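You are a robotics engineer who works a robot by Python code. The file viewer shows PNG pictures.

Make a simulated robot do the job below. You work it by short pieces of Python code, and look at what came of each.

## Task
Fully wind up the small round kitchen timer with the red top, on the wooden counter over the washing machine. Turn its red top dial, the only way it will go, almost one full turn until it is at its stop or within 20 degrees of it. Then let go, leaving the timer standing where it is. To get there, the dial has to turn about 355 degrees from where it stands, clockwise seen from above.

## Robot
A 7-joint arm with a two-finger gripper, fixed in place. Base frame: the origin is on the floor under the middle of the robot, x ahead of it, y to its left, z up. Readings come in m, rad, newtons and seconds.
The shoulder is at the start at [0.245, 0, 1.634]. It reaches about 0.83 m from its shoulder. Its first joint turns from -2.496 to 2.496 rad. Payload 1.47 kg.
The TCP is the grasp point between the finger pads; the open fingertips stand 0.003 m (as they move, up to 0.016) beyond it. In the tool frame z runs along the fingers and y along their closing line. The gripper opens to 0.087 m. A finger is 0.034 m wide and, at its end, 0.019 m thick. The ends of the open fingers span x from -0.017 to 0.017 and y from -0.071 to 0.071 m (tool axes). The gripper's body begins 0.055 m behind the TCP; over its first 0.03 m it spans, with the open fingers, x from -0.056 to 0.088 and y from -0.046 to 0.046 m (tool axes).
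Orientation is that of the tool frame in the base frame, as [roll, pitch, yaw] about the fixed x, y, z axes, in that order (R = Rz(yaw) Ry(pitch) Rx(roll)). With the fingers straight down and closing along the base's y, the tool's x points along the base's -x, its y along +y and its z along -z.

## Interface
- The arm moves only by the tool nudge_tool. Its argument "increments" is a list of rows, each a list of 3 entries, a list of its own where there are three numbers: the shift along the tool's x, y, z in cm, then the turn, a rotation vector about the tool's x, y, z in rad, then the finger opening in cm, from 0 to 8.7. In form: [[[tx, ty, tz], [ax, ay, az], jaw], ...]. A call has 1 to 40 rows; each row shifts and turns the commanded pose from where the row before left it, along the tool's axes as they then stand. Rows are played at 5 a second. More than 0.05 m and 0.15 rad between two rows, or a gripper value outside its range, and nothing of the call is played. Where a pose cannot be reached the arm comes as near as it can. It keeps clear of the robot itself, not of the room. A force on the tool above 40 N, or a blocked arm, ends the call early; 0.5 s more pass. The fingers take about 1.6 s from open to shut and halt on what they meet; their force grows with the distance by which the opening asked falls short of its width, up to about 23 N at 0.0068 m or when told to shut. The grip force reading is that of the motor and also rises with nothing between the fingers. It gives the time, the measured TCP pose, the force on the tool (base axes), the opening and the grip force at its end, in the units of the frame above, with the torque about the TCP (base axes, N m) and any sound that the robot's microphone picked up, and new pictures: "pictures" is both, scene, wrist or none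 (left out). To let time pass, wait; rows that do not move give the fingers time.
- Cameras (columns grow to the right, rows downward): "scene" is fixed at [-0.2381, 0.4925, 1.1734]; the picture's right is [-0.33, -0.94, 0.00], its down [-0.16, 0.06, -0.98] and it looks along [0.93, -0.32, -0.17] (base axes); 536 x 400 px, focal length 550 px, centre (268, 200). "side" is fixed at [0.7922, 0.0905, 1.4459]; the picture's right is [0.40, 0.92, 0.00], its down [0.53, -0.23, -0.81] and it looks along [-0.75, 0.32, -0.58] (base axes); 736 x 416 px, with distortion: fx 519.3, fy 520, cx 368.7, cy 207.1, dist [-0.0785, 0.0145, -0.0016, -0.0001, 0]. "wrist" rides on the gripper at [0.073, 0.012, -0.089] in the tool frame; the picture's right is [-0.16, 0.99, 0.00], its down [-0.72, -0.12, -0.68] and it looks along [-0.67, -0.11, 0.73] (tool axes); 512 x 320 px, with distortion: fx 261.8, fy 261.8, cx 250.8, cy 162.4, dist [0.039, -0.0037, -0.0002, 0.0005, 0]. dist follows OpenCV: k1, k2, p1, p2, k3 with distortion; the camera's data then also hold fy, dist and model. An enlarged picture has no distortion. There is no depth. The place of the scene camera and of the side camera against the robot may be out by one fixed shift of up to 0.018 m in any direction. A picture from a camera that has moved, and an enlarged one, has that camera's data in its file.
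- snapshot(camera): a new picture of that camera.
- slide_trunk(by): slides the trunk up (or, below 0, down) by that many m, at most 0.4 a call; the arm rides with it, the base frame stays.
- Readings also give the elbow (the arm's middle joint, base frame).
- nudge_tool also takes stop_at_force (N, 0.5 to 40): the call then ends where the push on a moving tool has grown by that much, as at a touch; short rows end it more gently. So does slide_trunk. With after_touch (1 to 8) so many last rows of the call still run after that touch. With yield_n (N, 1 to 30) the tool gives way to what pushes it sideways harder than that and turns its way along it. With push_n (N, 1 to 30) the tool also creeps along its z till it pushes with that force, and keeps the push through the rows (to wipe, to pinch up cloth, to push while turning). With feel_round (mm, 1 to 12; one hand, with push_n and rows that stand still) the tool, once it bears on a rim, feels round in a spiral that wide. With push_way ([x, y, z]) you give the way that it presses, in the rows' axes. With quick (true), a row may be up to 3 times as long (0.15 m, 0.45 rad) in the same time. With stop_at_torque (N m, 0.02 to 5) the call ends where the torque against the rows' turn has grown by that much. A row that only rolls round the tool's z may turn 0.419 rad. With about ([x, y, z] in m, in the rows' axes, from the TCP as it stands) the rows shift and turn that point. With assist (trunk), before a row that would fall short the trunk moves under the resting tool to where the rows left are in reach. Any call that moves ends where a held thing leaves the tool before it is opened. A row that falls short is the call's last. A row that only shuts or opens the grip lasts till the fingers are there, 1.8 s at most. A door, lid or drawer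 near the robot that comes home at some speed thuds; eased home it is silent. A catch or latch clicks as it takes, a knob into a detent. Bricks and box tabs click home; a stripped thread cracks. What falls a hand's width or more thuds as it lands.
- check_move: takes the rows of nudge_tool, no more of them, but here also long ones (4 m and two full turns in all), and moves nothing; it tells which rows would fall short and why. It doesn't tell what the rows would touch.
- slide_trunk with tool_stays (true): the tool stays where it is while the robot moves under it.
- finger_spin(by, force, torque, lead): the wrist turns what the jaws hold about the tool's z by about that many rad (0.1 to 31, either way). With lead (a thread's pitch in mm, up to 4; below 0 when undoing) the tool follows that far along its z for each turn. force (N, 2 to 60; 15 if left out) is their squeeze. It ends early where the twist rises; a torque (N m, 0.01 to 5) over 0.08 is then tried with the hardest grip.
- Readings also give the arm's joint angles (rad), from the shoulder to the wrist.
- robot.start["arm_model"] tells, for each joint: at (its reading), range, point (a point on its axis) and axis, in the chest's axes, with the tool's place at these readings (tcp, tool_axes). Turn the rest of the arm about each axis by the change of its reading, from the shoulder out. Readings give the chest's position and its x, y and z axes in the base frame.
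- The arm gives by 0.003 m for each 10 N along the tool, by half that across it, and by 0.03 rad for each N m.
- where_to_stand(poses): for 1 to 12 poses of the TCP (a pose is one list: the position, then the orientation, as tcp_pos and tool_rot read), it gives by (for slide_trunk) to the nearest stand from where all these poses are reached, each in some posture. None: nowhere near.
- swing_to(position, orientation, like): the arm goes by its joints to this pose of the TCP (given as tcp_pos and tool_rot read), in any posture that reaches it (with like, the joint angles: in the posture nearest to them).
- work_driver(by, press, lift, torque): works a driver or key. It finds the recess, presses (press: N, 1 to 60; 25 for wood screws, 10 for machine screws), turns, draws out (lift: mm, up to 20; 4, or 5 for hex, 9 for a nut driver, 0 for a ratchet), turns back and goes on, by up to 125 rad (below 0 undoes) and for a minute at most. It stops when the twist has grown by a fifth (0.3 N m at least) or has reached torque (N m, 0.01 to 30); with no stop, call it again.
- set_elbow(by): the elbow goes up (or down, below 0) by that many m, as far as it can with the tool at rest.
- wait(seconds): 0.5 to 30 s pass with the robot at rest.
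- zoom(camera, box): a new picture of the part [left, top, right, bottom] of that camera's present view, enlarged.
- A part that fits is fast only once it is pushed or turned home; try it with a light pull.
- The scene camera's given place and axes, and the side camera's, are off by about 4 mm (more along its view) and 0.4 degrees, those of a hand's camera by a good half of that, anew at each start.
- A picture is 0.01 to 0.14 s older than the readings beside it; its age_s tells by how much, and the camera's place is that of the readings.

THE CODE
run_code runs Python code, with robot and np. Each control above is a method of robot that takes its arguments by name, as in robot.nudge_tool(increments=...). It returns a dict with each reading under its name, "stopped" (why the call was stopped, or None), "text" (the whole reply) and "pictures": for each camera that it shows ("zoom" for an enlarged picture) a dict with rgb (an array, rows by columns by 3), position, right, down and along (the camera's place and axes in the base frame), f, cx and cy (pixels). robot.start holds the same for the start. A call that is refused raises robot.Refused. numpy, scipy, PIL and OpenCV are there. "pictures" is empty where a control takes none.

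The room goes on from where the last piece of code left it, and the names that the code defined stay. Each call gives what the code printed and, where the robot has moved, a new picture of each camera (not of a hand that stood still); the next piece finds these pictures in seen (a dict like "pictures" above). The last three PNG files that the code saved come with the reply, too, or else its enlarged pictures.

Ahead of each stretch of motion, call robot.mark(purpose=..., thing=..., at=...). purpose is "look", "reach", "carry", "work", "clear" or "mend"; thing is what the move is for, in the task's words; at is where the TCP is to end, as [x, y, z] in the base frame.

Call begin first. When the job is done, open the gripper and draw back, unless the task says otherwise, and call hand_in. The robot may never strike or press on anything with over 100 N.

Request:
begin()

```text
The code runs in /workdir/runs/start0.
time_s: 0.0
tcp_pos: [0.3213, 0.1528, 1.0865]
tool_rot: [-3.14, -0.001, 3.142]
wrist_force: [-0.3, 0.1, -0.1]
torque: [0.02, 0.03, 0.02]
finger_gap: 0.0866
grasp_force: 0.1
joint angles: [-1.246, -0.087, -0.63, 0.641, -1.183, -0.559, 0.318]
elbow: [0.1651, 0.1018, 1.3187]
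trunk travel left (down, up): [-0.924, 0.316]
chest position: [0.0008, -0.0002, 1.5487]
chest axes: [[1.0, 0.0004, 0.0], [-0.0004, 1.0, 0.0], [0.0, 0.0, 1.0]]
at 0 s; pictures: scene, wrist, side
```

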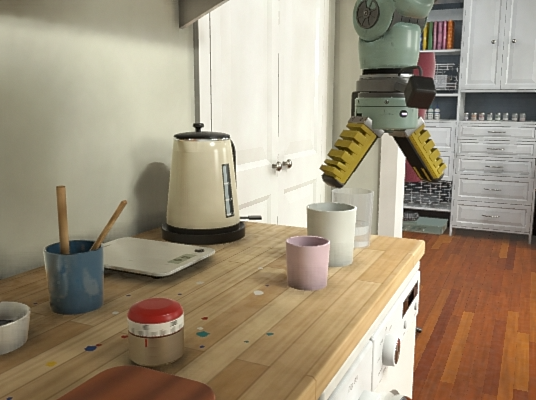

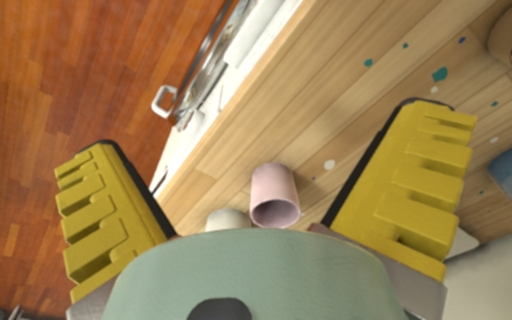

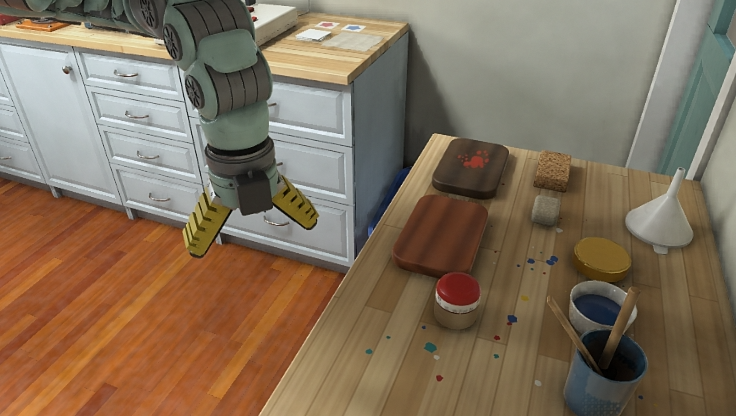

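```python
print(robot.start.keys())
print(robot.start['arm_model'])
for k,v in robot.start['pictures'].items():
    print(k,{a:b for a,b in v.items() if a!='rgb'})
z1=robot.zoom(camera='scene',box=[110,285,210,375])
z2=robot.zoom(camera='side',box=[410,255,510,345])
for z in (z1,z2):
    print({a:(b if a!='rgb' else b.shape) for a,b in z['pictures']['zoom'].items()})
```

```text
dict_keys(['stopped', 'text', 'time_s', 'tcp_pos', 'tool_rot', 'wrist_force', 'torque', 'finger_gap', 'grasp_force', 'joint angles', 'elbow', 'trunk travel left (down, up)', 'chest position', 'chest axes', 'pictures', 'arm_model'])
{'at': [-1.24634, -0.08657, -0.63006, 0.64001, -1.18351, -0.55938, 0.31852], 'range': [[-2.46091, 2.46091], [-0.41888, 0.64577], [-0.62832, 0.62832], [-0.29671, 0.64577], [-2.86234, 2.86234], [-0.68068, 0.68068], [-3.00197, 3.00197]], 'point': [[0.245, 0.0, 0.085], [0.2411, -0.0115, -0.0931], [0.208, -0.0233, -0.1751], [0.168, 0.1028, -0.2295], [0.2123, 0.1175, -0.2245], [0.3216, 0.1534, -0.2798], [0.3216, 0.1533, -0.3398]], 'axis': [[0.0, 0.0, -1.0], [2.8435, -0.9564, 0.0], [-0.6162, -1.8322, 0.5132], [0.8481, -1.3162, -3.6808], [0.9442, 0.3118, 0.1061], [0.9403, -2.8488, 0.004], [-0.0004, -0.0015, -1.0]], 'slides': [False, False, False, False, False, False, False], 'tcp': [0.3215, 0.1532, -0.4622], 'tool_axes': [[-1.0, -0.0003, 0.0004], [-0.0003, 1.0, -0.0015], [-0.0004, -0.0015, -1.0]]}
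scene {'position': array([-0.2381,  0.4925,  1.1734]), 'right': array([-0.3292, -0.9443,  0.    ]), 'down': array([-0.1635,  0.057 , -0.9849]), 'along': array([ 0.93  , -0.3242, -0.1731]), 'f': 549.5, 'cx': 268.0, 'cy': 200.0, 'age_s': 0.047}
wrist {'position': array([0.2478, 0.1669, 1.175 ]), 'right': array([ 0.1569,  0.9876, -0.0023]), 'down': array([ 0.7232, -0.1134,  0.6812]), 'along': array([ 0.6726, -0.1085, -0.7321]), 'f': 261.8, 'cx': 250.8, 'cy': 162.4, 'fy': 261.8, 'dist': array([ 0.039 , -0.0037, -0.0002,  0.0005,  0.    ]), 'model': 'radial', 'age_s': 0.028}
side {'position': array([0.7922, 0.0905, 1.4459]), 'right': array([0.3981, 0.9174, 0.    ]), 'down': array([ 0.5329, -0.2313, -0.8139]), 'along': array([-0.7467,  0.324 , -0.5809]), 'f': 519.3, 'cx': 368.7, 'cy': 207.1, 'fy': 520.0, 'dist': array([-0.0785,  0.0145, -0.0016, -0.0001,  0.    ]), 'model': 'radial', 'age_s': 0.097}
{'position': array([-0.2381,  0.4925,  1.1734]), 'right': array([-0.3292, -0.9443,  0.    ]), 'down': array([-0.1635,  0.057 , -0.9849]), 'along': array([ 0.93  , -0.3242, -0.1731]), 'f': 2442.2, 'cx': 748.0, 'cy': -377.8, 'age_s': 0.047, 'rgb': (400, 536, 3)}
{'position': array([0.7922, 0.0905, 1.4459]), 'right': array([0.3981, 0.9174, 0.    ]), 'down': array([ 0.5329, -0.2313, -0.8139]), 'along': array([-0.7467,  0.324 , -0.5809]), 'f': 2356.1, 'cx': -50.4, 'cy': -217.4, 'age_s': 0.097, 'rgb': (416, 736, 3)}
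at 0 s; pictures: 002_zoom.png, 003_zoom.png
```

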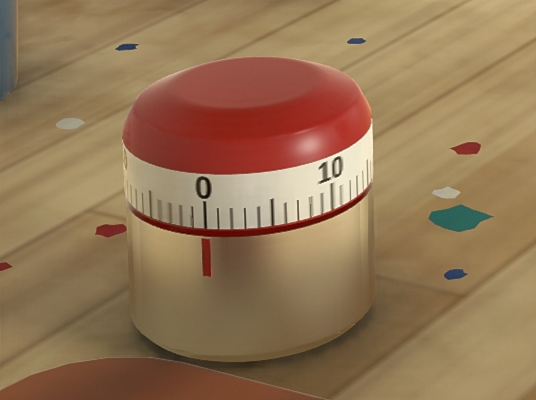

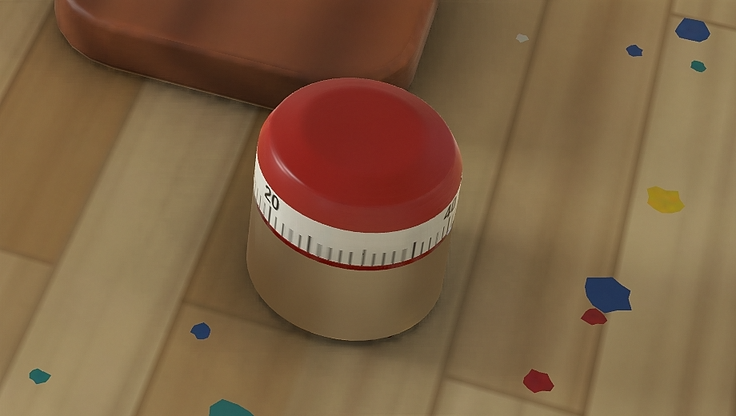

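```python
import cv2
from PIL import Image
from scipy.optimize import least_squares
from scipy.spatial.transform import Rotation as Rot
Z1=z1['pictures']['zoom'];Z2=z2['pictures']['zoom']
def ray(c,u,v):
    if 'dist' in c:
        K=np.array([[c['f'],0,c['cx']],[0,c.get('fy',c['f']),c['cy']],[0,0,1]])
        x,y=cv2.undistortPoints(np.array([[[u,v]]],float),K,np.array(c['dist']))[0,0]
    else:
        x=(u-c['cx'])/c['f'];y=(v-c['cy'])/c.get('fy',c['f'])
    d=c['along']+x*c['right']+y*c['down'];return d/np.linalg.norm(d)
def proj(c,P):
    P=np.atleast_2d(P)-c['position']
    X=np.stack([P@c['right'],P@c['down'],P@c['along']],1)
    K=np.array([[c['f'],0,c['cx']],[0,c.get('fy',c['f']),c['cy']],[0,0,1]])
    return cv2.projectPoints(X,np.zeros(3),np.zeros(3),K,np.array(c.get('dist',np.zeros(5))))[0][:,0]
def tri(obs):
    A=np.zeros((3,3));b=np.zeros(3)
    for c,u,v in obs:
        d=ray(c,u,v);M=np.eye(3)-np.outer(d,d);A+=M;b+=M@c['position']
    P=np.linalg.solve(A,b)
    return P,[np.linalg.norm(np.cross(P-c['position'],ray(c,u,v))) for c,u,v in obs]
print('top',tri([(Z1,246,82),(Z2,362,133)]))
S=robot.start['pictures']
print('teal',tri([(Z1,460,218),(S['side'],430,347)]))
print('blue',tri([(Z1,456,274),(Z2,201,331)]))
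print('red',tri([(Z1,466,149),(S['side'],439.5,378)]))
print('teal3',tri([(Z1,460,218),(S['side'],430,347),(S['wrist'],440,74)]))
print('blue3',tri([(Z1,456,274),(Z2,201,331),(S['wrist'],462,40)]))
Image.fromarray(Z1['rgb']).resize((1072,800),Image.LANCZOS).save('a.png')
Image.fromarray(Z2['rgb'][40:380,200:520]).resize((960,1020),Image.LANCZOS).save('b.png')
```

```text
top (array([0.36732046, 0.41439898, 0.9472494 ]), [np.float64(0.00362073407856189), np.float64(0.003620734078562144)])
teal (array([0.40522372, 0.3519812 , 0.88613629]), [np.float64(0.002769509145234785), np.float64(0.0027695091452349906)])
blue (array([0.37067616, 0.36089596, 0.8857414 ]), [np.float64(0.0026765799338880013), np.float64(0.0026765799338878465)])
red (array([0.45438417, 0.33902574, 0.88615039]), [np.float64(0.002886081825703351), np.float64(0.002886081825703419)])
teal3 (array([0.40769803, 0.35196943, 0.88785725]), [np.float64(0.00287320768493417), np.float64(0.00398906561130526), np.float64(0.0032013442775344855)])
blue3 (array([0.37331288, 0.36107663, 0.88752629]), [np.float64(0.0027721373087956015), np.float64(0.004121260029183562), np.float64(0.003586982808920456)])
at 0 s; pictures: a.png, b.png
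```

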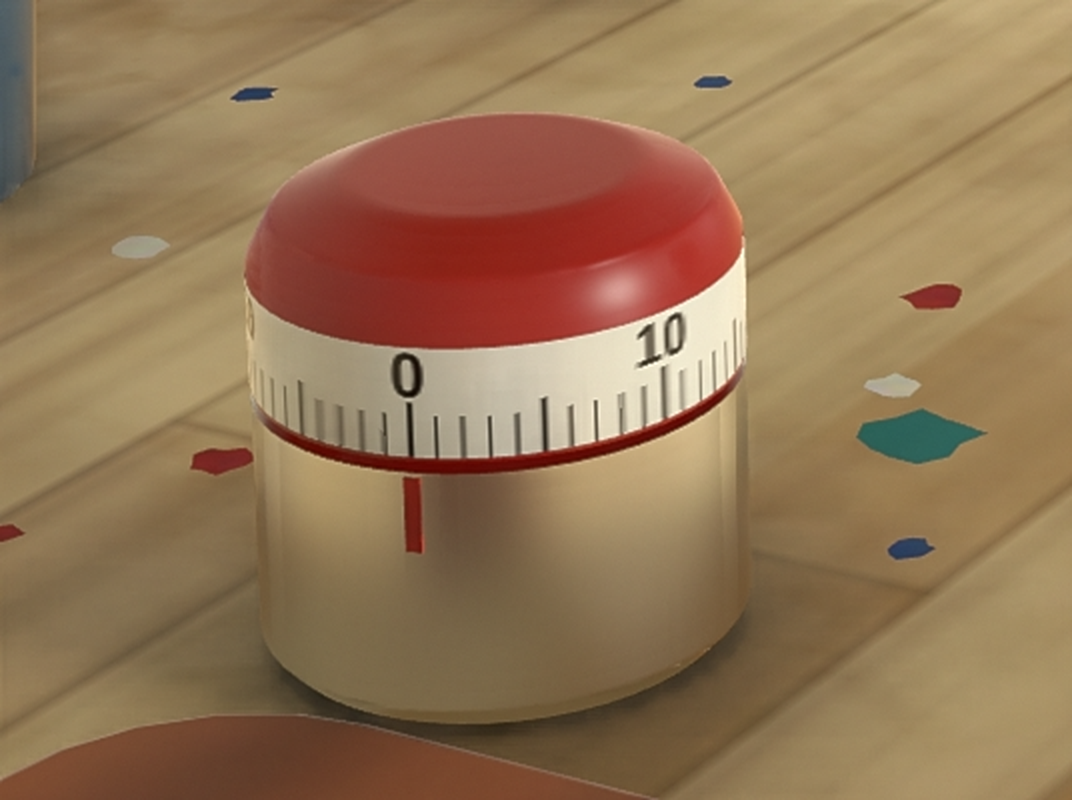

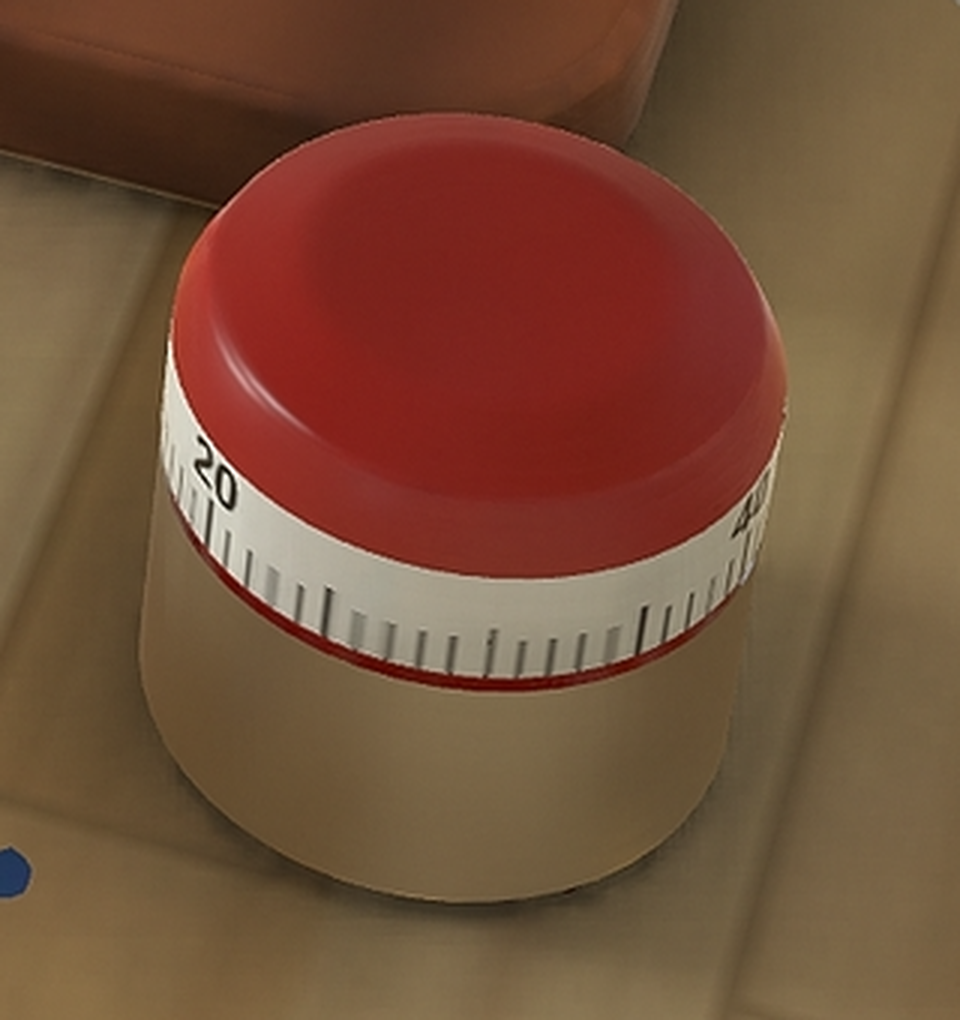

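```python
a=lambda L:np.array(L,float)/2
b=lambda L:np.array(L,float)/3+[200,40]
rings1={'bot':a([(275,672),(330,704),(400,720),(480,724),(560,716),(650,690),(720,645)]),
 'seam':a([(262,425),(300,450),(370,469),(460,475),(560,466),(650,442),(720,402)]),
 'band':a([(252,295),(300,329),(370,345),(450,349),(550,340),(650,314),(720,276)])}
rings2={'bot':b([(160,735),(230,820),(340,880),(480,902),(600,880),(690,810)]),
 'seam':b([(180,525),(240,600),(340,660),(490,692),(600,681),(700,632)]),
 'band':b([(180,380),(240,470),(350,545),(500,578),(620,567),(720,517),(770,455)])}
th=np.linspace(0,2*np.pi,1440)
def circ(x,y,z,r): return np.stack([x+r*np.cos(th),y+r*np.sin(th),z+0*th],1)
def dist_to(c,pts,C):
    q=proj(c,C);out=[]
    for p in pts:
        i=np.argmin(np.linalg.norm(q[:-1]-p,axis=1));t=q[i+1]-q[i];t/=np.linalg.norm(t);d=p-q[i];out.append(t[0]*d[1]-t[1]*d[0])
    return out
def res(p):
    x,y,zb,zs,zt,r,rb,dz=p;o=[]
    for c,R,s in((Z1,rings1,1),(Z2,rings2,-1)):
        n=np.cross(ray(Z1,246,200),ray(Z2,362,200));n/=np.linalg.norm(n)
        for k,z,rr in(('bot',zb,rb),('seam',zs,r),('band',zt,r)):
            o+=dist_to(c,R[k],circ(x,y,z,rr)+s*dz*n)
    return o
f=least_squares(res,[.367,.414,.886,.92,.935,.033,.033,0],x_scale=.01)
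print(f.x,np.std(f.fun))
zw=robot.zoom(camera='wrist',box=[352,0,512,140])
z3=robot.zoom(camera='scene',box=[300,90,460,210])
z4=robot.zoom(camera='side',box=[170,150,340,270])
```

```text
[0.36620107 0.41502924 0.88607889 0.91944735 0.93583363 0.03123507
 0.03002226 0.00322289] 0.8512737593154038
at 0 s; pictures: 004_zoom.png, 005_zoom.png, 006_zoom.png
```

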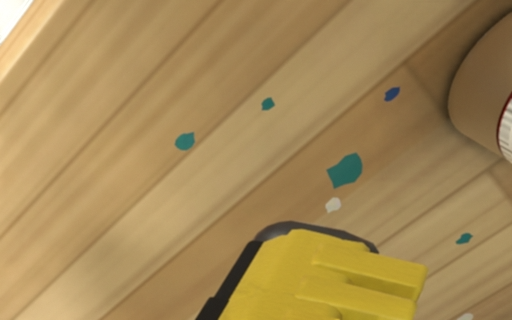

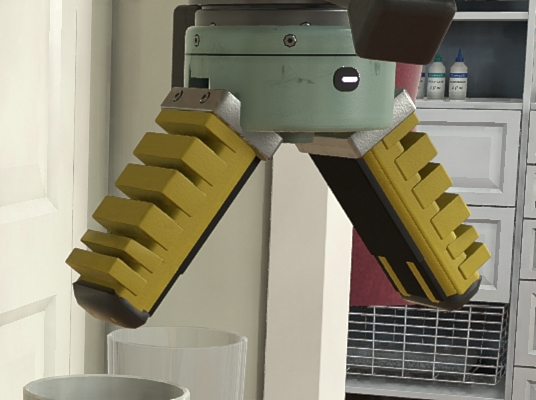

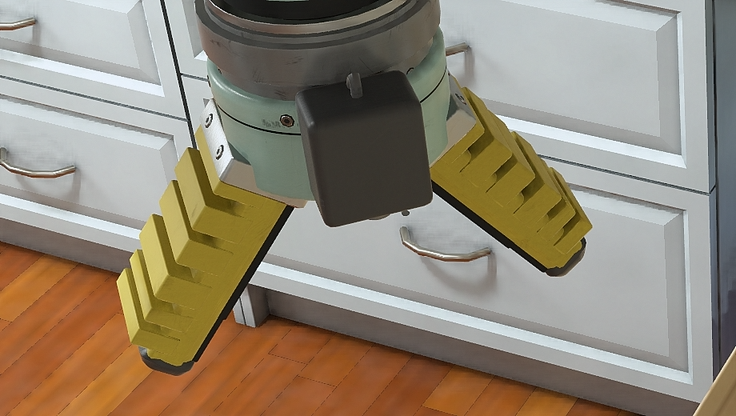

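```python
ZW=zw['pictures']['zoom']
T0=np.array([.3662,.415])
for n,o in dict(brush1=[(S['scene'],61,187),(S['side'],634,289)],brush2=[(S['scene'],124,202),(S['side'],551,299)],cup=[(S['scene'],73,247),(S['side'],611,356)]).items():
    P,e=tri(o);print(n,P,e,np.linalg.norm(P[:2]-T0))
def onz(c,u,v,z):
    d=ray(c,u,v);return c['position']+d*(z-c['position'][2])/d[2]
for n,o,w in (('teal',[(Z1,460,218),(S['side'],430,347)],(346,171)),('blue',[(Z1,456,274),(Z2,201,331)],(392,94))):
    P,e=tri(o);print(n,P,[onz(ZW,*w,z) for z in(.88,.886,.89,.9)])
for uv in [(440,278),(474,272),(395,262)]:
    P=onz(S['side'],*uv,.89);print('board',P,np.linalg.norm(P[:2]-T0))
def Rm(r): return Rot.from_euler('xyz',r['tool_rot']).as_matrix()
def Rdown(psi): # psi: clockwise (from above) roll from the start's attitude
    return np.diag([-1.,1,-1])@Rot.from_rotvec([0,0,psi]).as_matrix()
R0=Rm(robot.start);p0=np.array(robot.start['tcp_pos'])
for ps in(-2.2,-2.6,-3.0,-3.3):
    tgt=np.array([.366,.415,1.0])
    rows=[[list(R0.T@(tgt-p0)*100),[0,0,ps/2],8.7],[[0,0,0],[0,0,ps/2],8.7],[[0,0,6.5],[0,0,0],8.7]]+[[[0,0,0],[0,0,.31],8.7]]*20
    try:
        r=robot.check_move(increments=rows);print(ps,r['text'])
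    except robot.Refused as e: print(ps,e)
```

```text
brush1 [0.54537213 0.51199037 1.05953514] [np.float64(0.004074089343838036), np.float64(0.004074089343838264)] 0.20373950086950754
brush2 [0.50791618 0.43349323 1.04160499] [np.float64(0.0034023153757156573), np.float64(0.0034023153757155827)] 0.14291772266243083
cup [0.55990217 0.50020742 0.97095033] [np.float64(0.005704932081529348), np.float64(0.005704932081529321)] 0.21161482470865906
teal [0.40522372 0.3519812  0.88613629] [array([0.41645751, 0.3602427 , 0.88      ]), array([0.41302718, 0.3563103 , 0.886     ]), array([0.4107403 , 0.35368871, 0.89      ]), array([0.4050231 , 0.34713472, 0.9       ])]
blue [0.37067616 0.36089596 0.8857414 ] [array([0.37997772, 0.36940233, 0.88      ]), array([0.37728936, 0.36528363, 0.886     ]), array([0.37549712, 0.36253784, 0.89      ]), array([0.37101652, 0.35567335, 0.9       ])]
board [0.29522837 0.42673326 0.89      ] 0.07193498317079249
board [0.30495926 0.48270118 0.89      ] 0.09129007238533043
board [0.23364525 0.37893896 0.89      ] 0.1373723428194545
-2.2 would fall short: row 1, 2, 3, 4, 5, 6, 7, 8, 9, 10, 11, 12, 13, 14, 15, 16, 17, 18, 19, 20, 21, 22, 23 (row 1: the arm can't take that pose from this posture; short by 0.022 m and 0.087 rad; the last pose is in reach with the trunk moved by -0.15 m; with assist the robot looks for a place from which the rows are in reach)
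-2.6 would fall short: row 1, 2, 3, 4, 5, 6, 7, 8, 9, 10, 11, 12, 13, 14, 15, 16, 17, 18, 19, 20, 21, 22, 23 (row 1: the arm can't take that pose from this posture; short by 0.023 m and 0.105 rad; the last pose is in reach with the trunk moved by -0.15 m; with assist the robot looks for a place from which the rows are in reach)
-3.0 would fall short: row 1, 2, 3, 4, 5, 6, 7, 8, 9, 10, 11, 12, 13, 14, 15, 16, 17, 18, 19, 20, 21, 22, 23 (row 1: the arm can't take that pose from this posture; short by 0.024 m and 0.122 rad; the last pose is in reach with the trunk moved by -0.1 m; with assist the robot looks for a place from which the rows are in reach)
-3.3 would fall short: row 1, 2, 3, 4, 5, 6, 7, 8, 9, 10, 11, 12, 13, 14, 15, 16, 17, 18, 19, 20, 21, 22, 23 (row 1: the arm can't take that pose from this posture; short by 0.024 m and 0.14 rad; the last pose is in reach with the trunk moved by -0.15 m; with assist the robot looks for a place from which the rows are in reach)
at 0 s; pictures: scene, wrist, side
```

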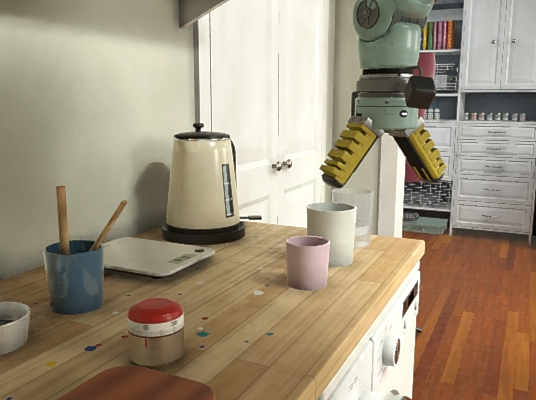

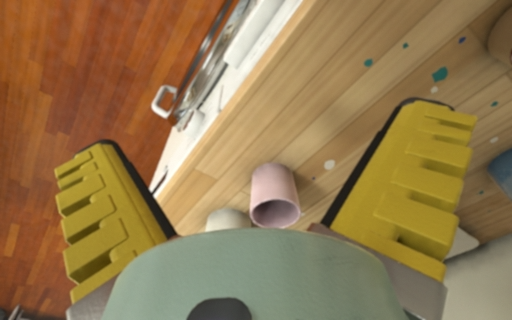

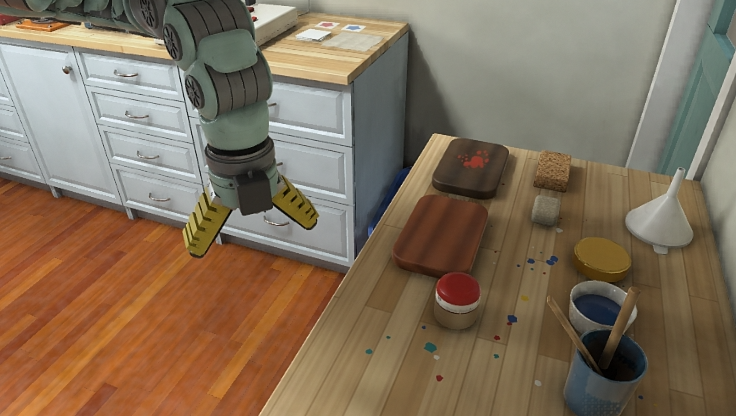

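```python
AM=robot.start['arm_model']
qa=np.array(AM['at']);rng=np.array(AM['range']);pts=np.array(AM['point']);axs=np.array(AM['axis'])
ch=np.array(robot.start['chest position'])
def fk(q,dz=0):
    R=np.eye(3);t=np.zeros(3);J=[]
    for i in range(7):
        J.append(R@pts[i]+t+ch+[0,0,dz])
        Ri=Rot.from_rotvec(axs[i]*(q[i]-qa[i])).as_matrix()
        t=R@(pts[i]-Ri@pts[i])+t;R=R@Ri
    return R@np.array(AM['tcp'])+t+ch+[0,0,dz],R@np.array(AM['tool_axes']).T,np.array(J)
print('edge',onz(S['side'],262,414,.886),onz(S['side'],435,134,.886),onz(S['scene'],424,242,.886))
print('wall',onz(S['side'],712,177,.886),onz(S['scene'],0,280,.886),onz(S['scene'],160,230,.886))
print('cups',onz(S['scene'],308,283,.886),onz(S['scene'],331,261,.886))
def eul(R): return list(Rot.from_matrix(R).as_euler('xyz'))
poses=[[.37,.417,z]+eul(Rdown(ps)) for z in(.93,1.0) for ps in(-3,-1.5,0,1.5)]
print(robot.where_to_stand(poses=poses)['text'])
np.set_printoptions(precision=3,suppress=True,linewidth=160)
for dz in(-.1,-.15,-.2,-.25,-.3):
    print(dz)
    for q3 in(-.62,-.45,-.3,0,.3,.62):
        def rs(x):
            q=np.insert(x,2,q3);p,R,_=fk(q,dz)
            return np.r_[(p-[.37,.417,.935])*5,Rot.from_matrix(R@Rdown(0).T).as_rotvec()]
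        f=least_squares(rs,np.delete(qa,2),bounds=(np.delete(rng[:,0],2),np.delete(rng[:,1],2)))
        q=np.insert(f.x,2,q3);print('  ',q,round(np.linalg.norm(f.fun),4),fk(q,dz)[2][3])
```

```text
edge [0.41464781 0.11422173 0.886     ] [-0.13342361  0.65968828  0.886     ] [ 0.71540488 -0.18778945  0.886     ]
wall [0.26063025 1.10502306 0.886     ] [0.7306072  0.62385407 0.886     ] [1.01068117 0.32085713 0.886     ]
cups [0.54886574 0.14932505 0.886     ] [0.65137726 0.05887081 0.886     ]
by: -0.2
-0.1
   [-0.542  0.027 -0.62   0.201 -1.268 -0.369  1.268] 0.5802 [0.289 0.149 1.254]
   [-0.715  0.084 -0.45   0.226 -0.859 -0.369  1.223] 0.5483 [0.288 0.158 1.253]
   [-0.868  0.114 -0.3    0.24  -0.539 -0.373  1.193] 0.5328 [0.286 0.162 1.251]
   [-1.177  0.134  0.     0.255  0.042 -0.381  1.164] 0.5389 [0.282 0.159 1.248]
   [-1.475  0.108  0.3    0.261  0.612 -0.383  1.172] 0.5932 [0.279 0.145 1.248]
   [-1.733  0.026  0.62   0.262  1.265 -0.379  1.232] 0.6949 [0.277 0.12  1.254]
-0.15
   [-0.59   0.07  -0.62   0.21  -1.181 -0.415  1.273] 0.4785 [0.292 0.157 1.221]
   [-0.745  0.123 -0.45   0.229 -0.808 -0.416  1.241] 0.4472 [0.291 0.166 1.221]
   [-0.889  0.151 -0.3    0.24  -0.512 -0.42   1.215] 0.4321 [0.289 0.171 1.22 ]
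   [-1.186  0.169  0.     0.255  0.033 -0.426  1.18 ] 0.4383 [0.285 0.169 1.217]
   [-1.469  0.142  0.3    0.264  0.576 -0.428  1.181] 0.4911 [0.281 0.155 1.215]
   [-1.704  0.062  0.62   0.268  1.212 -0.421  1.233] 0.589 [0.279 0.129 1.218]
-0.2
   [-0.625  0.115 -0.62   0.219 -1.1   -0.464  1.278] 0.4003 [0.294 0.165 1.19 ]
   [-0.766  0.164 -0.45   0.232 -0.755 -0.466  1.254] 0.3696 [0.294 0.174 1.191]
   [-0.904  0.191 -0.3    0.241 -0.48  -0.468  1.23 ] 0.3549 [0.292 0.178 1.191]
   [-1.192  0.207  0.     0.255  0.026 -0.474  1.191] 0.3612 [0.287 0.177 1.188]
   [-1.465  0.179  0.3    0.266  0.541 -0.476  1.186] 0.4126 [0.282 0.163 1.184]
   [-1.682  0.102  0.62   0.275  1.16  -0.467  1.233] 0.5069 [0.281 0.138 1.185]
-0.25
   [-0.647  0.161 -0.62   0.226 -1.021 -0.513  1.284] 0.346 [0.297 0.17  1.161]
   [-0.779  0.207 -0.45   0.236 -0.699 -0.515  1.265] 0.3158 [0.297 0.179 1.163]
   [-0.912  0.232 -0.3    0.243 -0.445 -0.517  1.242] 0.3013 [0.295 0.184 1.164]
   [-1.196  0.246  0.     0.255  0.022 -0.521  1.198] 0.3078 [0.288 0.184 1.161]
   [-1.463  0.217  0.3    0.269  0.507 -0.524  1.188] 0.3583 [0.283 0.17  1.156]
   [-1.666  0.143  0.62   0.281  1.11  -0.514  1.233] 0.4495 [0.282 0.145 1.153]
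-0.3
   [-0.657  0.208 -0.62   0.233 -0.943 -0.561  1.29 ] 0.3153 [0.299 0.174 1.134]
   [-0.783  0.25  -0.45   0.24  -0.641 -0.562  1.274] 0.2854 [0.299 0.182 1.136]
   [-0.913  0.274 -0.3    0.244 -0.406 -0.563  1.252] 0.271 [0.297 0.187 1.138]
   [-1.199  0.286  0.     0.255  0.02  -0.566  1.203] 0.2776 [0.29  0.188 1.135]
   [-1.464  0.257  0.3    0.272  0.474 -0.569  1.188] 0.3278 [0.284 0.175 1.128]
   [-1.657  0.185  0.62   0.287  1.062 -0.56   1.232] 0.4167 [0.283 0.15  1.123]
at 0 s; pictures: scene, wrist, side
```

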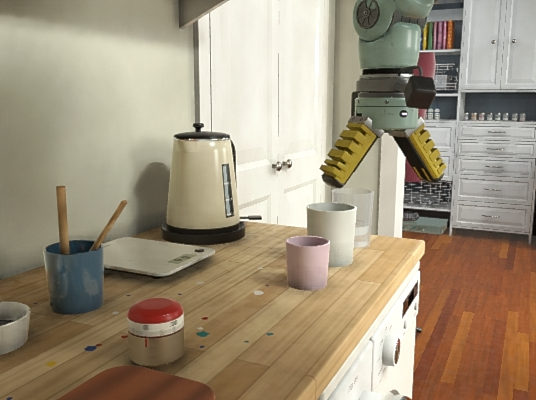

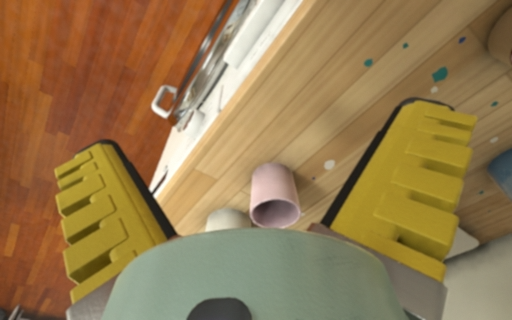

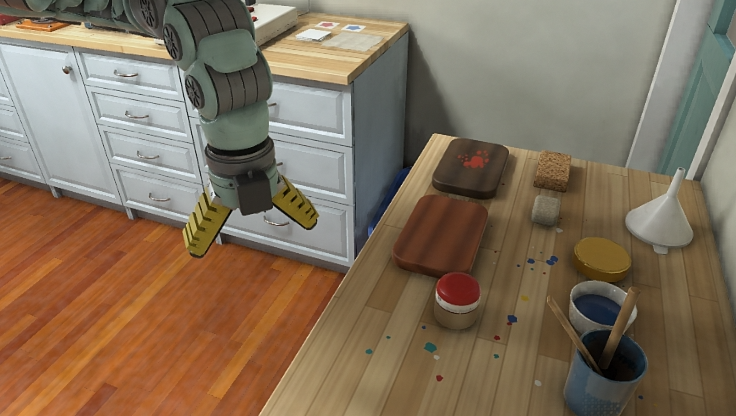

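```python
def ease(n,ramp=3):
    w=np.ones(n)
    for i in range(min(ramp,n//2)):
        w[i]=w[-1-i]=(i+1)/(ramp+1)
    return np.cumsum(w)/w.sum()
def path(p0,R0,p1,rv,jaw,n,ramp=3):
    "straight line, with the turn rv (tool axes) spread over it"
    rows=[];pp=p0;Rp=R0
    for s in ease(n,ramp):
        p=p0+(p1-p0)*s;R=R0@Rot.from_rotvec(np.array(rv)*s).as_matrix()
        rows.append([[float(v) for v in Rp.T@(p-pp)*100],[float(v) for v in Rot.from_matrix(Rp.T@R).as_rotvec()],jaw]);pp=p;Rp=R
    return rows
for z in(1.04,1.06,1.08):
  for ps in(-3.6,-3.9,-4.1,-4.3,-4.5):
    rows=path(p0,R0,np.array([.37,.417,z]),[0,0,ps],8.7,34)
    print(z,ps,robot.check_move(increments=rows)['text'][:200])
# the wall cabinet's lower corner
c=S['scene'];d=ray(c,180,26);nrm=np.array([1,1,0])/2**.5
print(c['position']+d*(0.95-c['position']@nrm)/(d@nrm))
```

```text
1.04 -3.6 every row is in reach
1.04 -3.9 every row is in reach
1.04 -4.1 every row is in reach
1.04 -4.3 every row is in reach
1.04 -4.5 would fall short: row 33 (row 33: joint 7 at its end (1 is at the shoulder); short by 0.005 m and 0.07 rad; the last pose is in reach with the trunk moved by -0.05 m; with assist the robot looks for a
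1.06 -3.6 every row is in reach
1.06 -3.9 every row is in reach
1.06 -4.1 every row is in reach
1.06 -4.3 every row is in reach
1.06 -4.5 every row is in reach
1.08 -3.6 every row is in reach
1.08 -3.9 every row is in reach
1.08 -4.1 every row is in reach
1.08 -4.3 every row is in reach
1.08 -4.5 every row is in reach
[1.098 0.246 1.353]
at 0 s; pictures: scene, wrist, side
```

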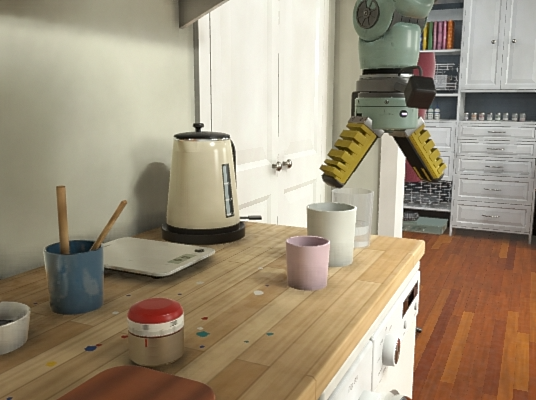

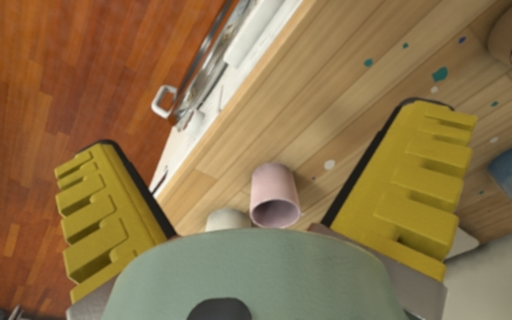

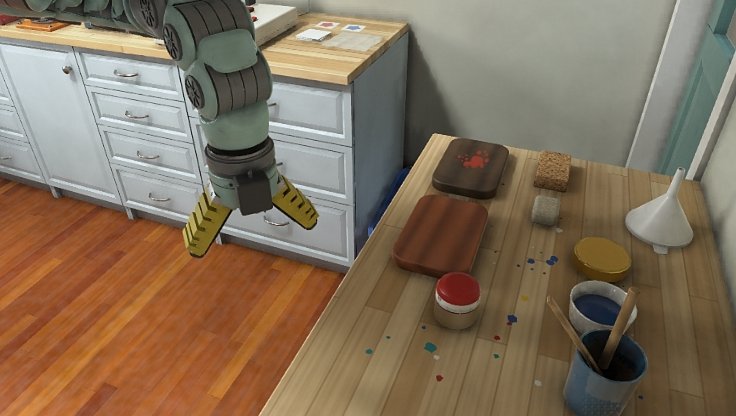

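```python
robot.mark(purpose='reach',thing="the kitchen timer's red top dial",at=[.37,.417,1.04])
r=robot.nudge_tool(increments=path(p0,R0,np.array([.37,.417,1.04]),[0,0,-4.0],8.7,31),pictures='both')
print(r['text']);rA=r;WA=r['pictures']['wrist']
uv=proj(WA,[.37,.417,.92])[0];print(uv)
```

```text
time_s: 6.9
tcp_pos: [0.37, 0.4165, 1.0411]
tool_rot: [3.141, 0.004, 0.855]
wrist_force: [1.8, 0.1, 0.8]
torque: [0.04, -0.02, 0.01]
finger_gap: 0.0866
grasp_force: 0.0
joint angles: [-1.279, 0.361, 0.0, 0.016, 0.0, -0.386, -2.716]
elbow: [0.3314, 0.2869, 1.3403]
joints allow a turn about the tool's z of: [5.76, -0.349]
trunk travel left (down, up): [-0.922, 0.318]
chest position: [0.0001, -0.0001, 1.5468]
chest axes: [[1.0, 0.0001, 0.0], [-0.0001, 1.0, 0.0], [0.0, 0.0, 1.0]]
[250.717  47.196]
at 7 s; pictures: scene, wrist, side
```

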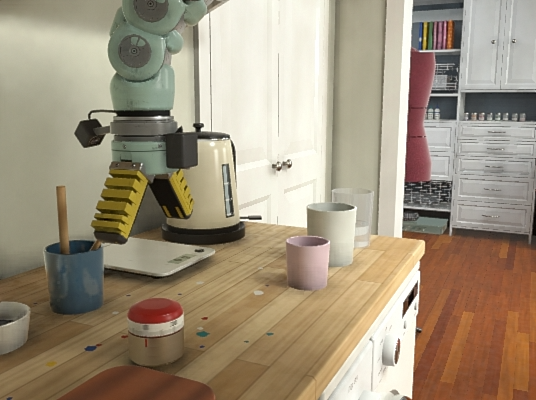

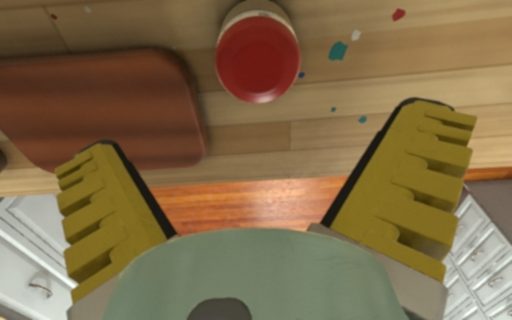

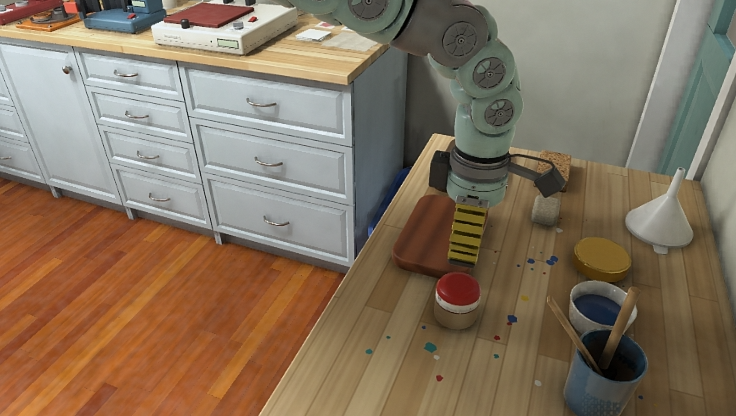

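```python
ZA=robot.zoom(camera='wrist',box=[200,0,380,130])['pictures']['zoom']
Image.fromarray(ZA['rgb']).resize((1536,960),Image.LANCZOS).save('a.png')
ZS=robot.zoom(camera='side',box=[410,130,590,340])['pictures']['zoom']
Image.fromarray(ZS['rgb']).resize((1472,832),Image.LANCZOS).save('b.png')
ZC=robot.zoom(camera='scene',box=[60,100,220,260])['pictures']['zoom']
Image.fromarray(ZC['rgb']).resize((1072,800),Image.LANCZOS).save('c.png')
```

```text
at 7 s; pictures: a.png, b.png, c.png
```

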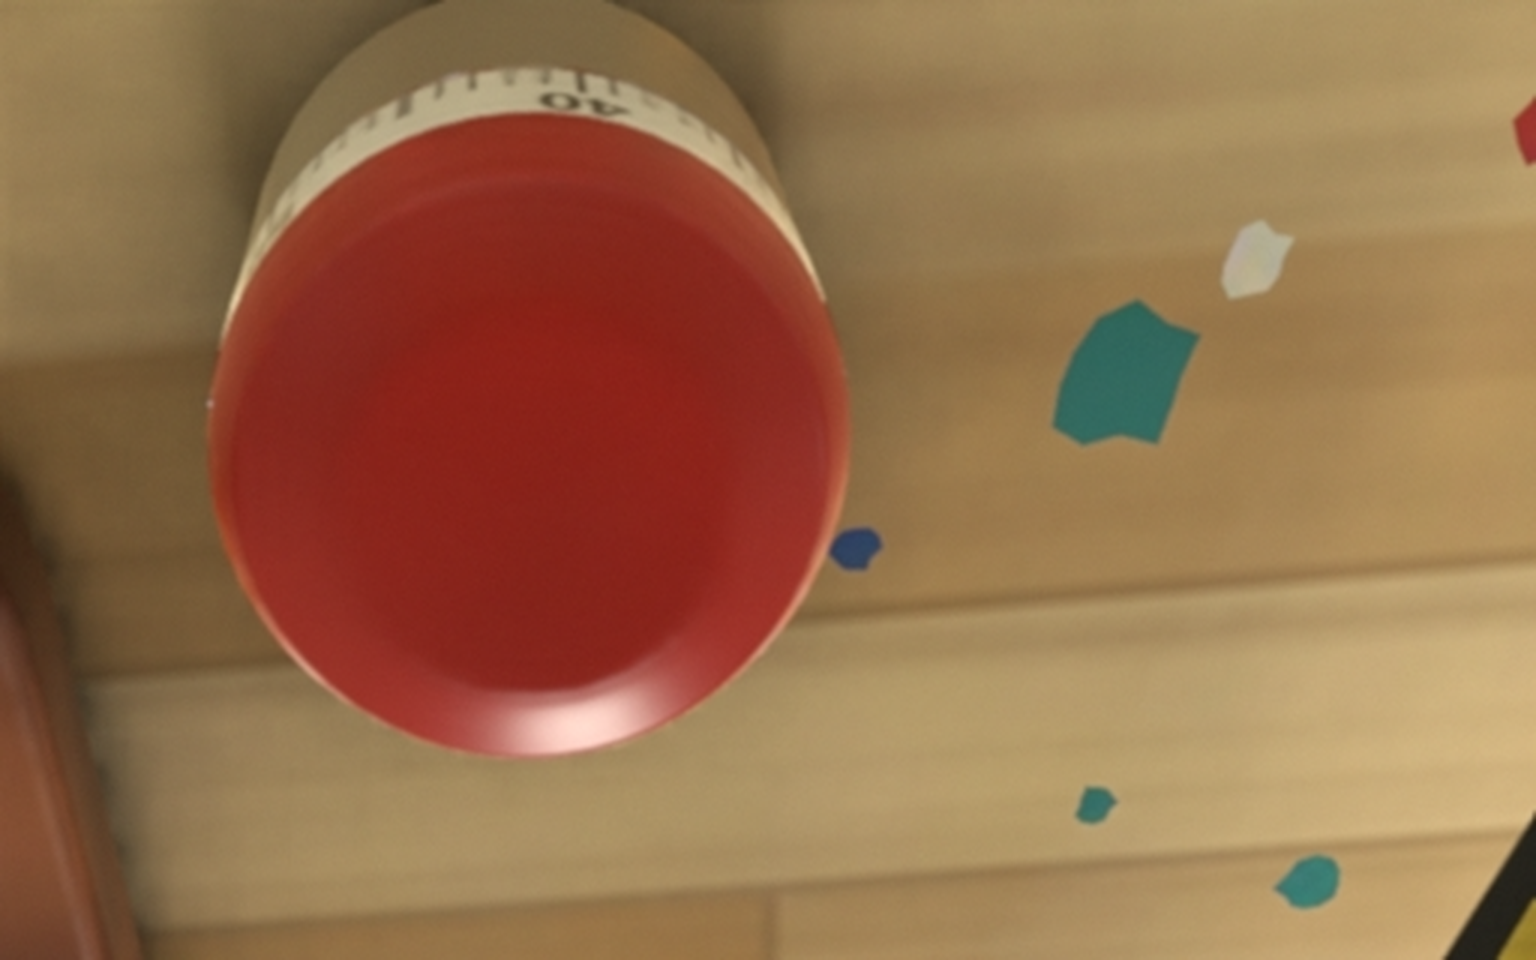

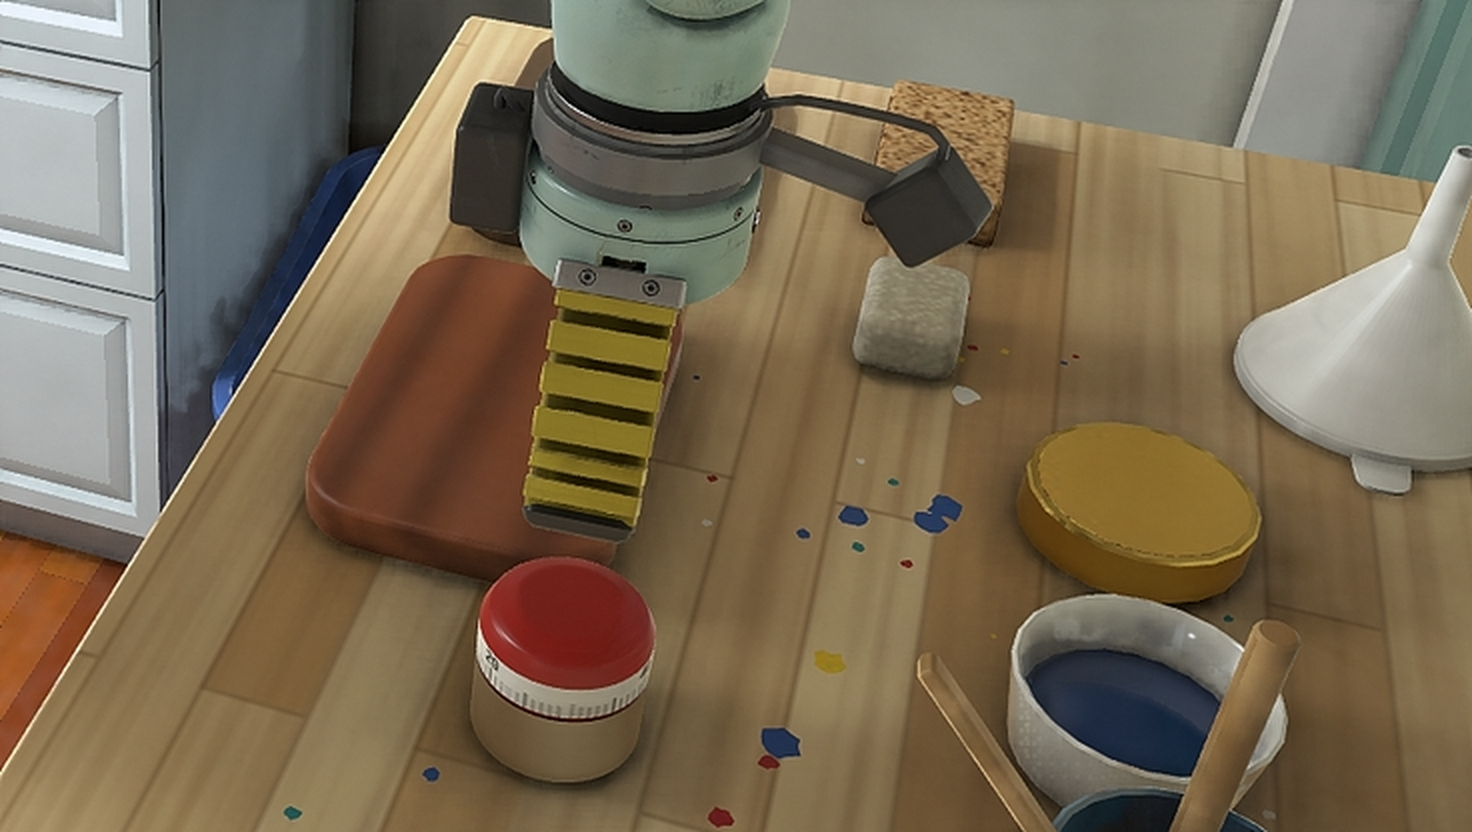

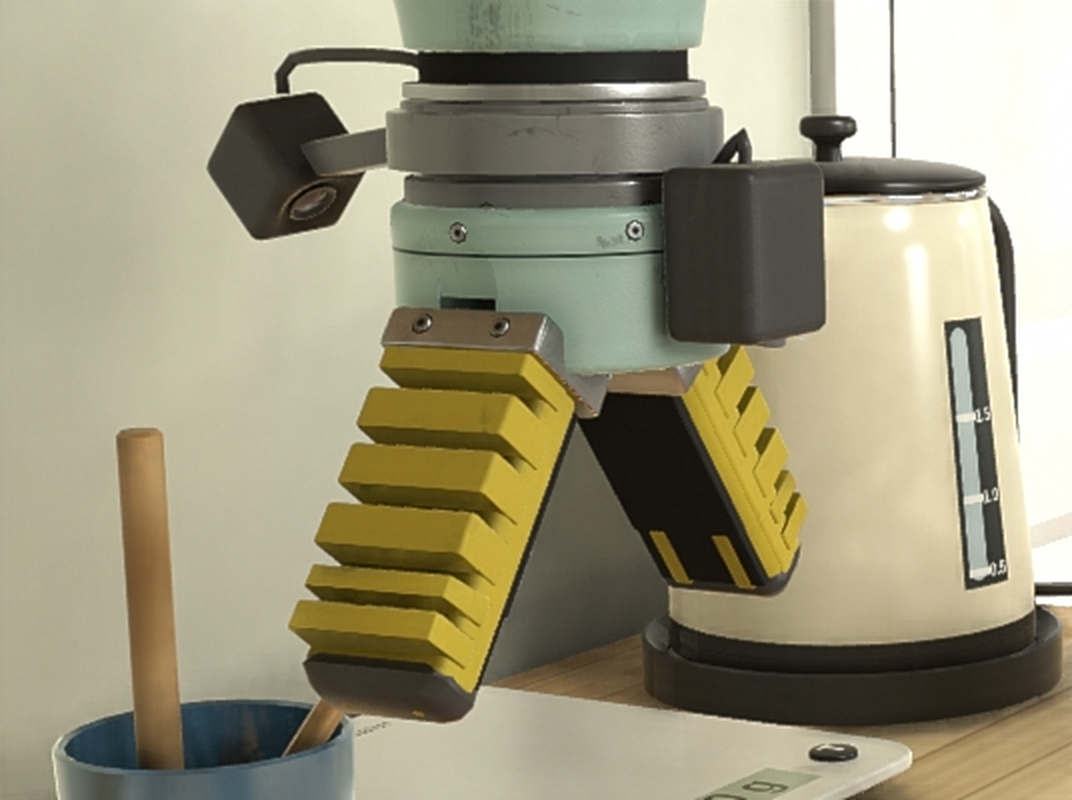

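```python
t3=lambda u,v:((u+.5)/3-.5,(v+.5)/3-.5)
spots={'teal':[('w',ZW,345.5,170.5),('w',ZA,*t3(1124,376)),('c',Z1,460,218),('s',S['side'],430,347)],
'blue':[('w',ZW,392,94),('w',ZA,*t3(856,548)),('c',Z1,455.5,274),('s',Z2,201,331)],
'white':[('w',ZW,333,205),('w',ZA,*t3(1255,259)),('c',Z1,446,192.5)],
't2':[('w',ZW,267.5,104),('w',ZA,*t3(1095,805))],
't3':[('w',ZW,185,141),('w',ZA,*t3(1311,882)),('s',S['side'],369,351)]}
for k,o in spots.items():
    P,e=tri([x[1:] for x in o[:2]]);print(k,np.round(P,4).tolist(),np.round(e,4).tolist())
ringsW={'band':np.array([t3(*p) for p in [(232,322),(270,255),(330,187),(400,141),(470,117),(530,112),(620,126),(700,162),(770,222),(818,295)]])}
def adj(c,t,w,local):
    c=dict(c);B=np.stack([c['right'],c['down'],c['along']],1)
    if local: t=B@t;w=B@w
    R=Rot.from_rotvec(w).as_matrix()
    c['position']=c['position']+t
    for k in('right','down','along'):c[k]=R@c[k]
    return c
def cams(p):
    sh=p[0:3]
    return {'w':lambda c:adj(c,p[3:6],p[6:9],True),'c':lambda c:adj(c,sh+p[9:12],p[12:15],False),'s':lambda c:adj(c,sh+p[15:18],p[18:21],False)}
def res(p):
    C=cams(p);x,y,zb,zs,zt,r_,rb=p[21:28];o=[]
    for i,(k,ob) in enumerate(spots.items()):
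        P=[*p[28+2*i:30+2*i],zb]
        for t,c,u,v in ob:o+=list(proj(C[t](c),P)[0]-[u,v])
    for t,c,R in(('c',Z1,rings1),('s',Z2,rings2),('w',ZA,ringsW)):
        for k,z,rr in(('bot',zb,rb),('seam',zs,r_),('band',zt,r_)):
            if k in R:o+=dist_to(C[t](c),R[k],circ(x,y,z,rr))
    sig=np.r_[[.01]*3,[.0018]*3,[.003]*3,[.003]*3,[.005]*3,[.003]*3,[.005]*3]
    return np.r_[o,p[:21]/sig]
x0=np.r_[np.zeros(21),.37,.415,.886,.9195,.936,.0312,.03,np.concatenate([tri([x[1:] for x in o])[0][:2] for o in spots.values()])]
f=least_squares(res,x0,x_scale=.01);BA=f.x
np.set_printoptions(precision=4)
print(BA[:21]);print(BA[21:28],np.std(f.fun));print(np.sqrt(np.diag(np.linalg.inv(f.jac.T@f.jac)))[21:28])
C=cams(BA)
tp=np.array(rA['tcp_pos'])
P,e=tri([(C['c'](ZC),104,83),(C['s'](ZS),495,101)]);print('cam corner',P,e,Rm(rA).T@(P-tp))
P,e=tri([(C['c'](S['scene']),124,202),(C['s'](ZS),463,331)]);print('brush',P,e,np.linalg.norm(P[:2]-BA[21:23]))
```

```text
teal [0.4086, 0.3504, 0.8942] [0.0006, 0.0006]
blue [0.3739, 0.3591, 0.8946] [0.0006, 0.0006]
white [0.4264, 0.3498, 0.8947] [0.0004, 0.0004]
t2 [0.3698, 0.306, 0.8945] [0.0005, 0.0005]
t3 [0.3816, 0.272, 0.8944] [0.0006, 0.0006]
[ 0.0079 -0.003   0.0018 -0.0021 -0.0012 -0.001   0.0006 -0.0013 -0.0009  0.0021 -0.0015 -0.0039 -0.0055 -0.0013  0.0005 -0.0014  0.0012  0.0041  0.0014
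  0.003  -0.0023]
[0.3694 0.4135 0.89   0.9229 0.9391 0.0308 0.0298] 0.546229549104635
[0.0005 0.0006 0.0023 0.0023 0.0022 0.0002 0.0002]
cam corner [0.4376 0.4894 1.139 ] [np.float64(0.0003218618271792954), np.float64(0.00032186182717904076)] [ 0.099   0.0032 -0.0983]
brush [0.5093 0.4319 1.0441] [np.float64(0.00035481760462183985), np.float64(0.0003548176046216295)] 0.1411096190425885
at 7 s; pictures: none, as the robot has not moved
```

```python
robot.mark(purpose='reach',thing="the kitchen timer's red top dial",at=[.3694,.4135,.936])
r=robot.slide_trunk(by=-0.18,tool_stays=True);print(r['text'])
```

```text
time_s: 12.3
tcp_pos: [0.3701, 0.4165, 1.041]
tool_rot: [3.138, 0.002, 0.864]
wrist_force: [-0.4, -0.5, 0.3]
torque: [-0.02, -0.02, -0.01]
finger_gap: 0.0866
grasp_force: 0.1
joint angles: [-1.344, 0.271, 0.052, 0.29, 0.075, -0.66, -2.709]
elbow: [0.3251, 0.2639, 1.2375]
out of reach, approached as far as the arm can: row 1
trunk travel left (down, up): [-0.816, 0.424]
chest position: [0.0009, -0.0003, 1.4408]
chest axes: [[1.0, 0.0, 0.0], [0.0, 1.0, 0.0], [0.0, 0.0, 1.0]]
at 12 s; pictures: scene, wrist, side
```

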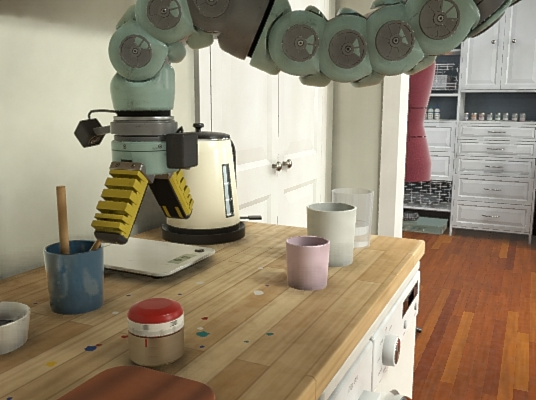

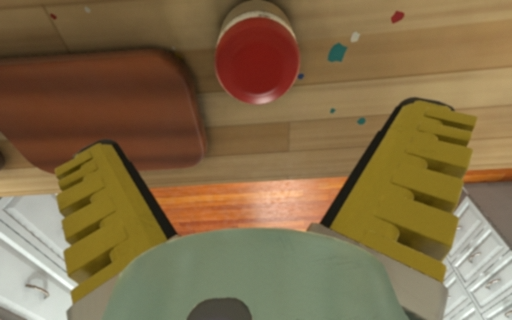

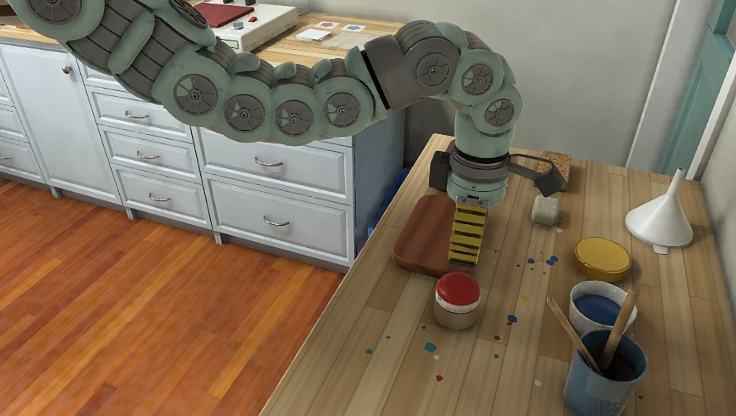

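```python
r=robot.slide_trunk(by=-0.06);print(r['text']);rB=r
ZB=robot.zoom(camera='wrist',box=[160,0,360,160])['pictures']['zoom']
Image.fromarray(ZB['rgb']).resize((1536,960),Image.LANCZOS).save('a.png')
im=np.array(Image.open('a.png'))
x,y,zb,zs,zt,r_,rb=BA[21:28]
for z,rr in((zb,rb),(zs,r_),(zt,r_)):
    for u,v in proj(C['w'](ZB),circ(x,y,z,rr)[::20]):cv2.circle(im,(int(u*3+1),int(v*3+1)),2,(0,255,255),-1)
Image.fromarray(im).save('a.png')
```

```text
time_s: 13.6
tcp_pos: [0.3693, 0.4176, 0.9824]
tool_rot: [3.14, 0.002, 0.862]
wrist_force: [0.9, -0.5, 0.7]
torque: [0.02, 0.01, -0.01]
finger_gap: 0.0866
grasp_force: 0.1
joint angles: [-1.279, 0.272, 0.0, 0.293, -0.002, -0.663, -2.724]
elbow: [0.3234, 0.2627, 1.1747]
trunk travel left (down, up): [-0.756, 0.484]
chest position: [-0.0001, -0.0003, 1.3797]
chest axes: [[1.0, 0.0, 0.0], [0.0, 1.0, 0.0], [0.0, 0.0, 1.0]]
at 14 s; pictures: scene, wrist, side, a.png
```

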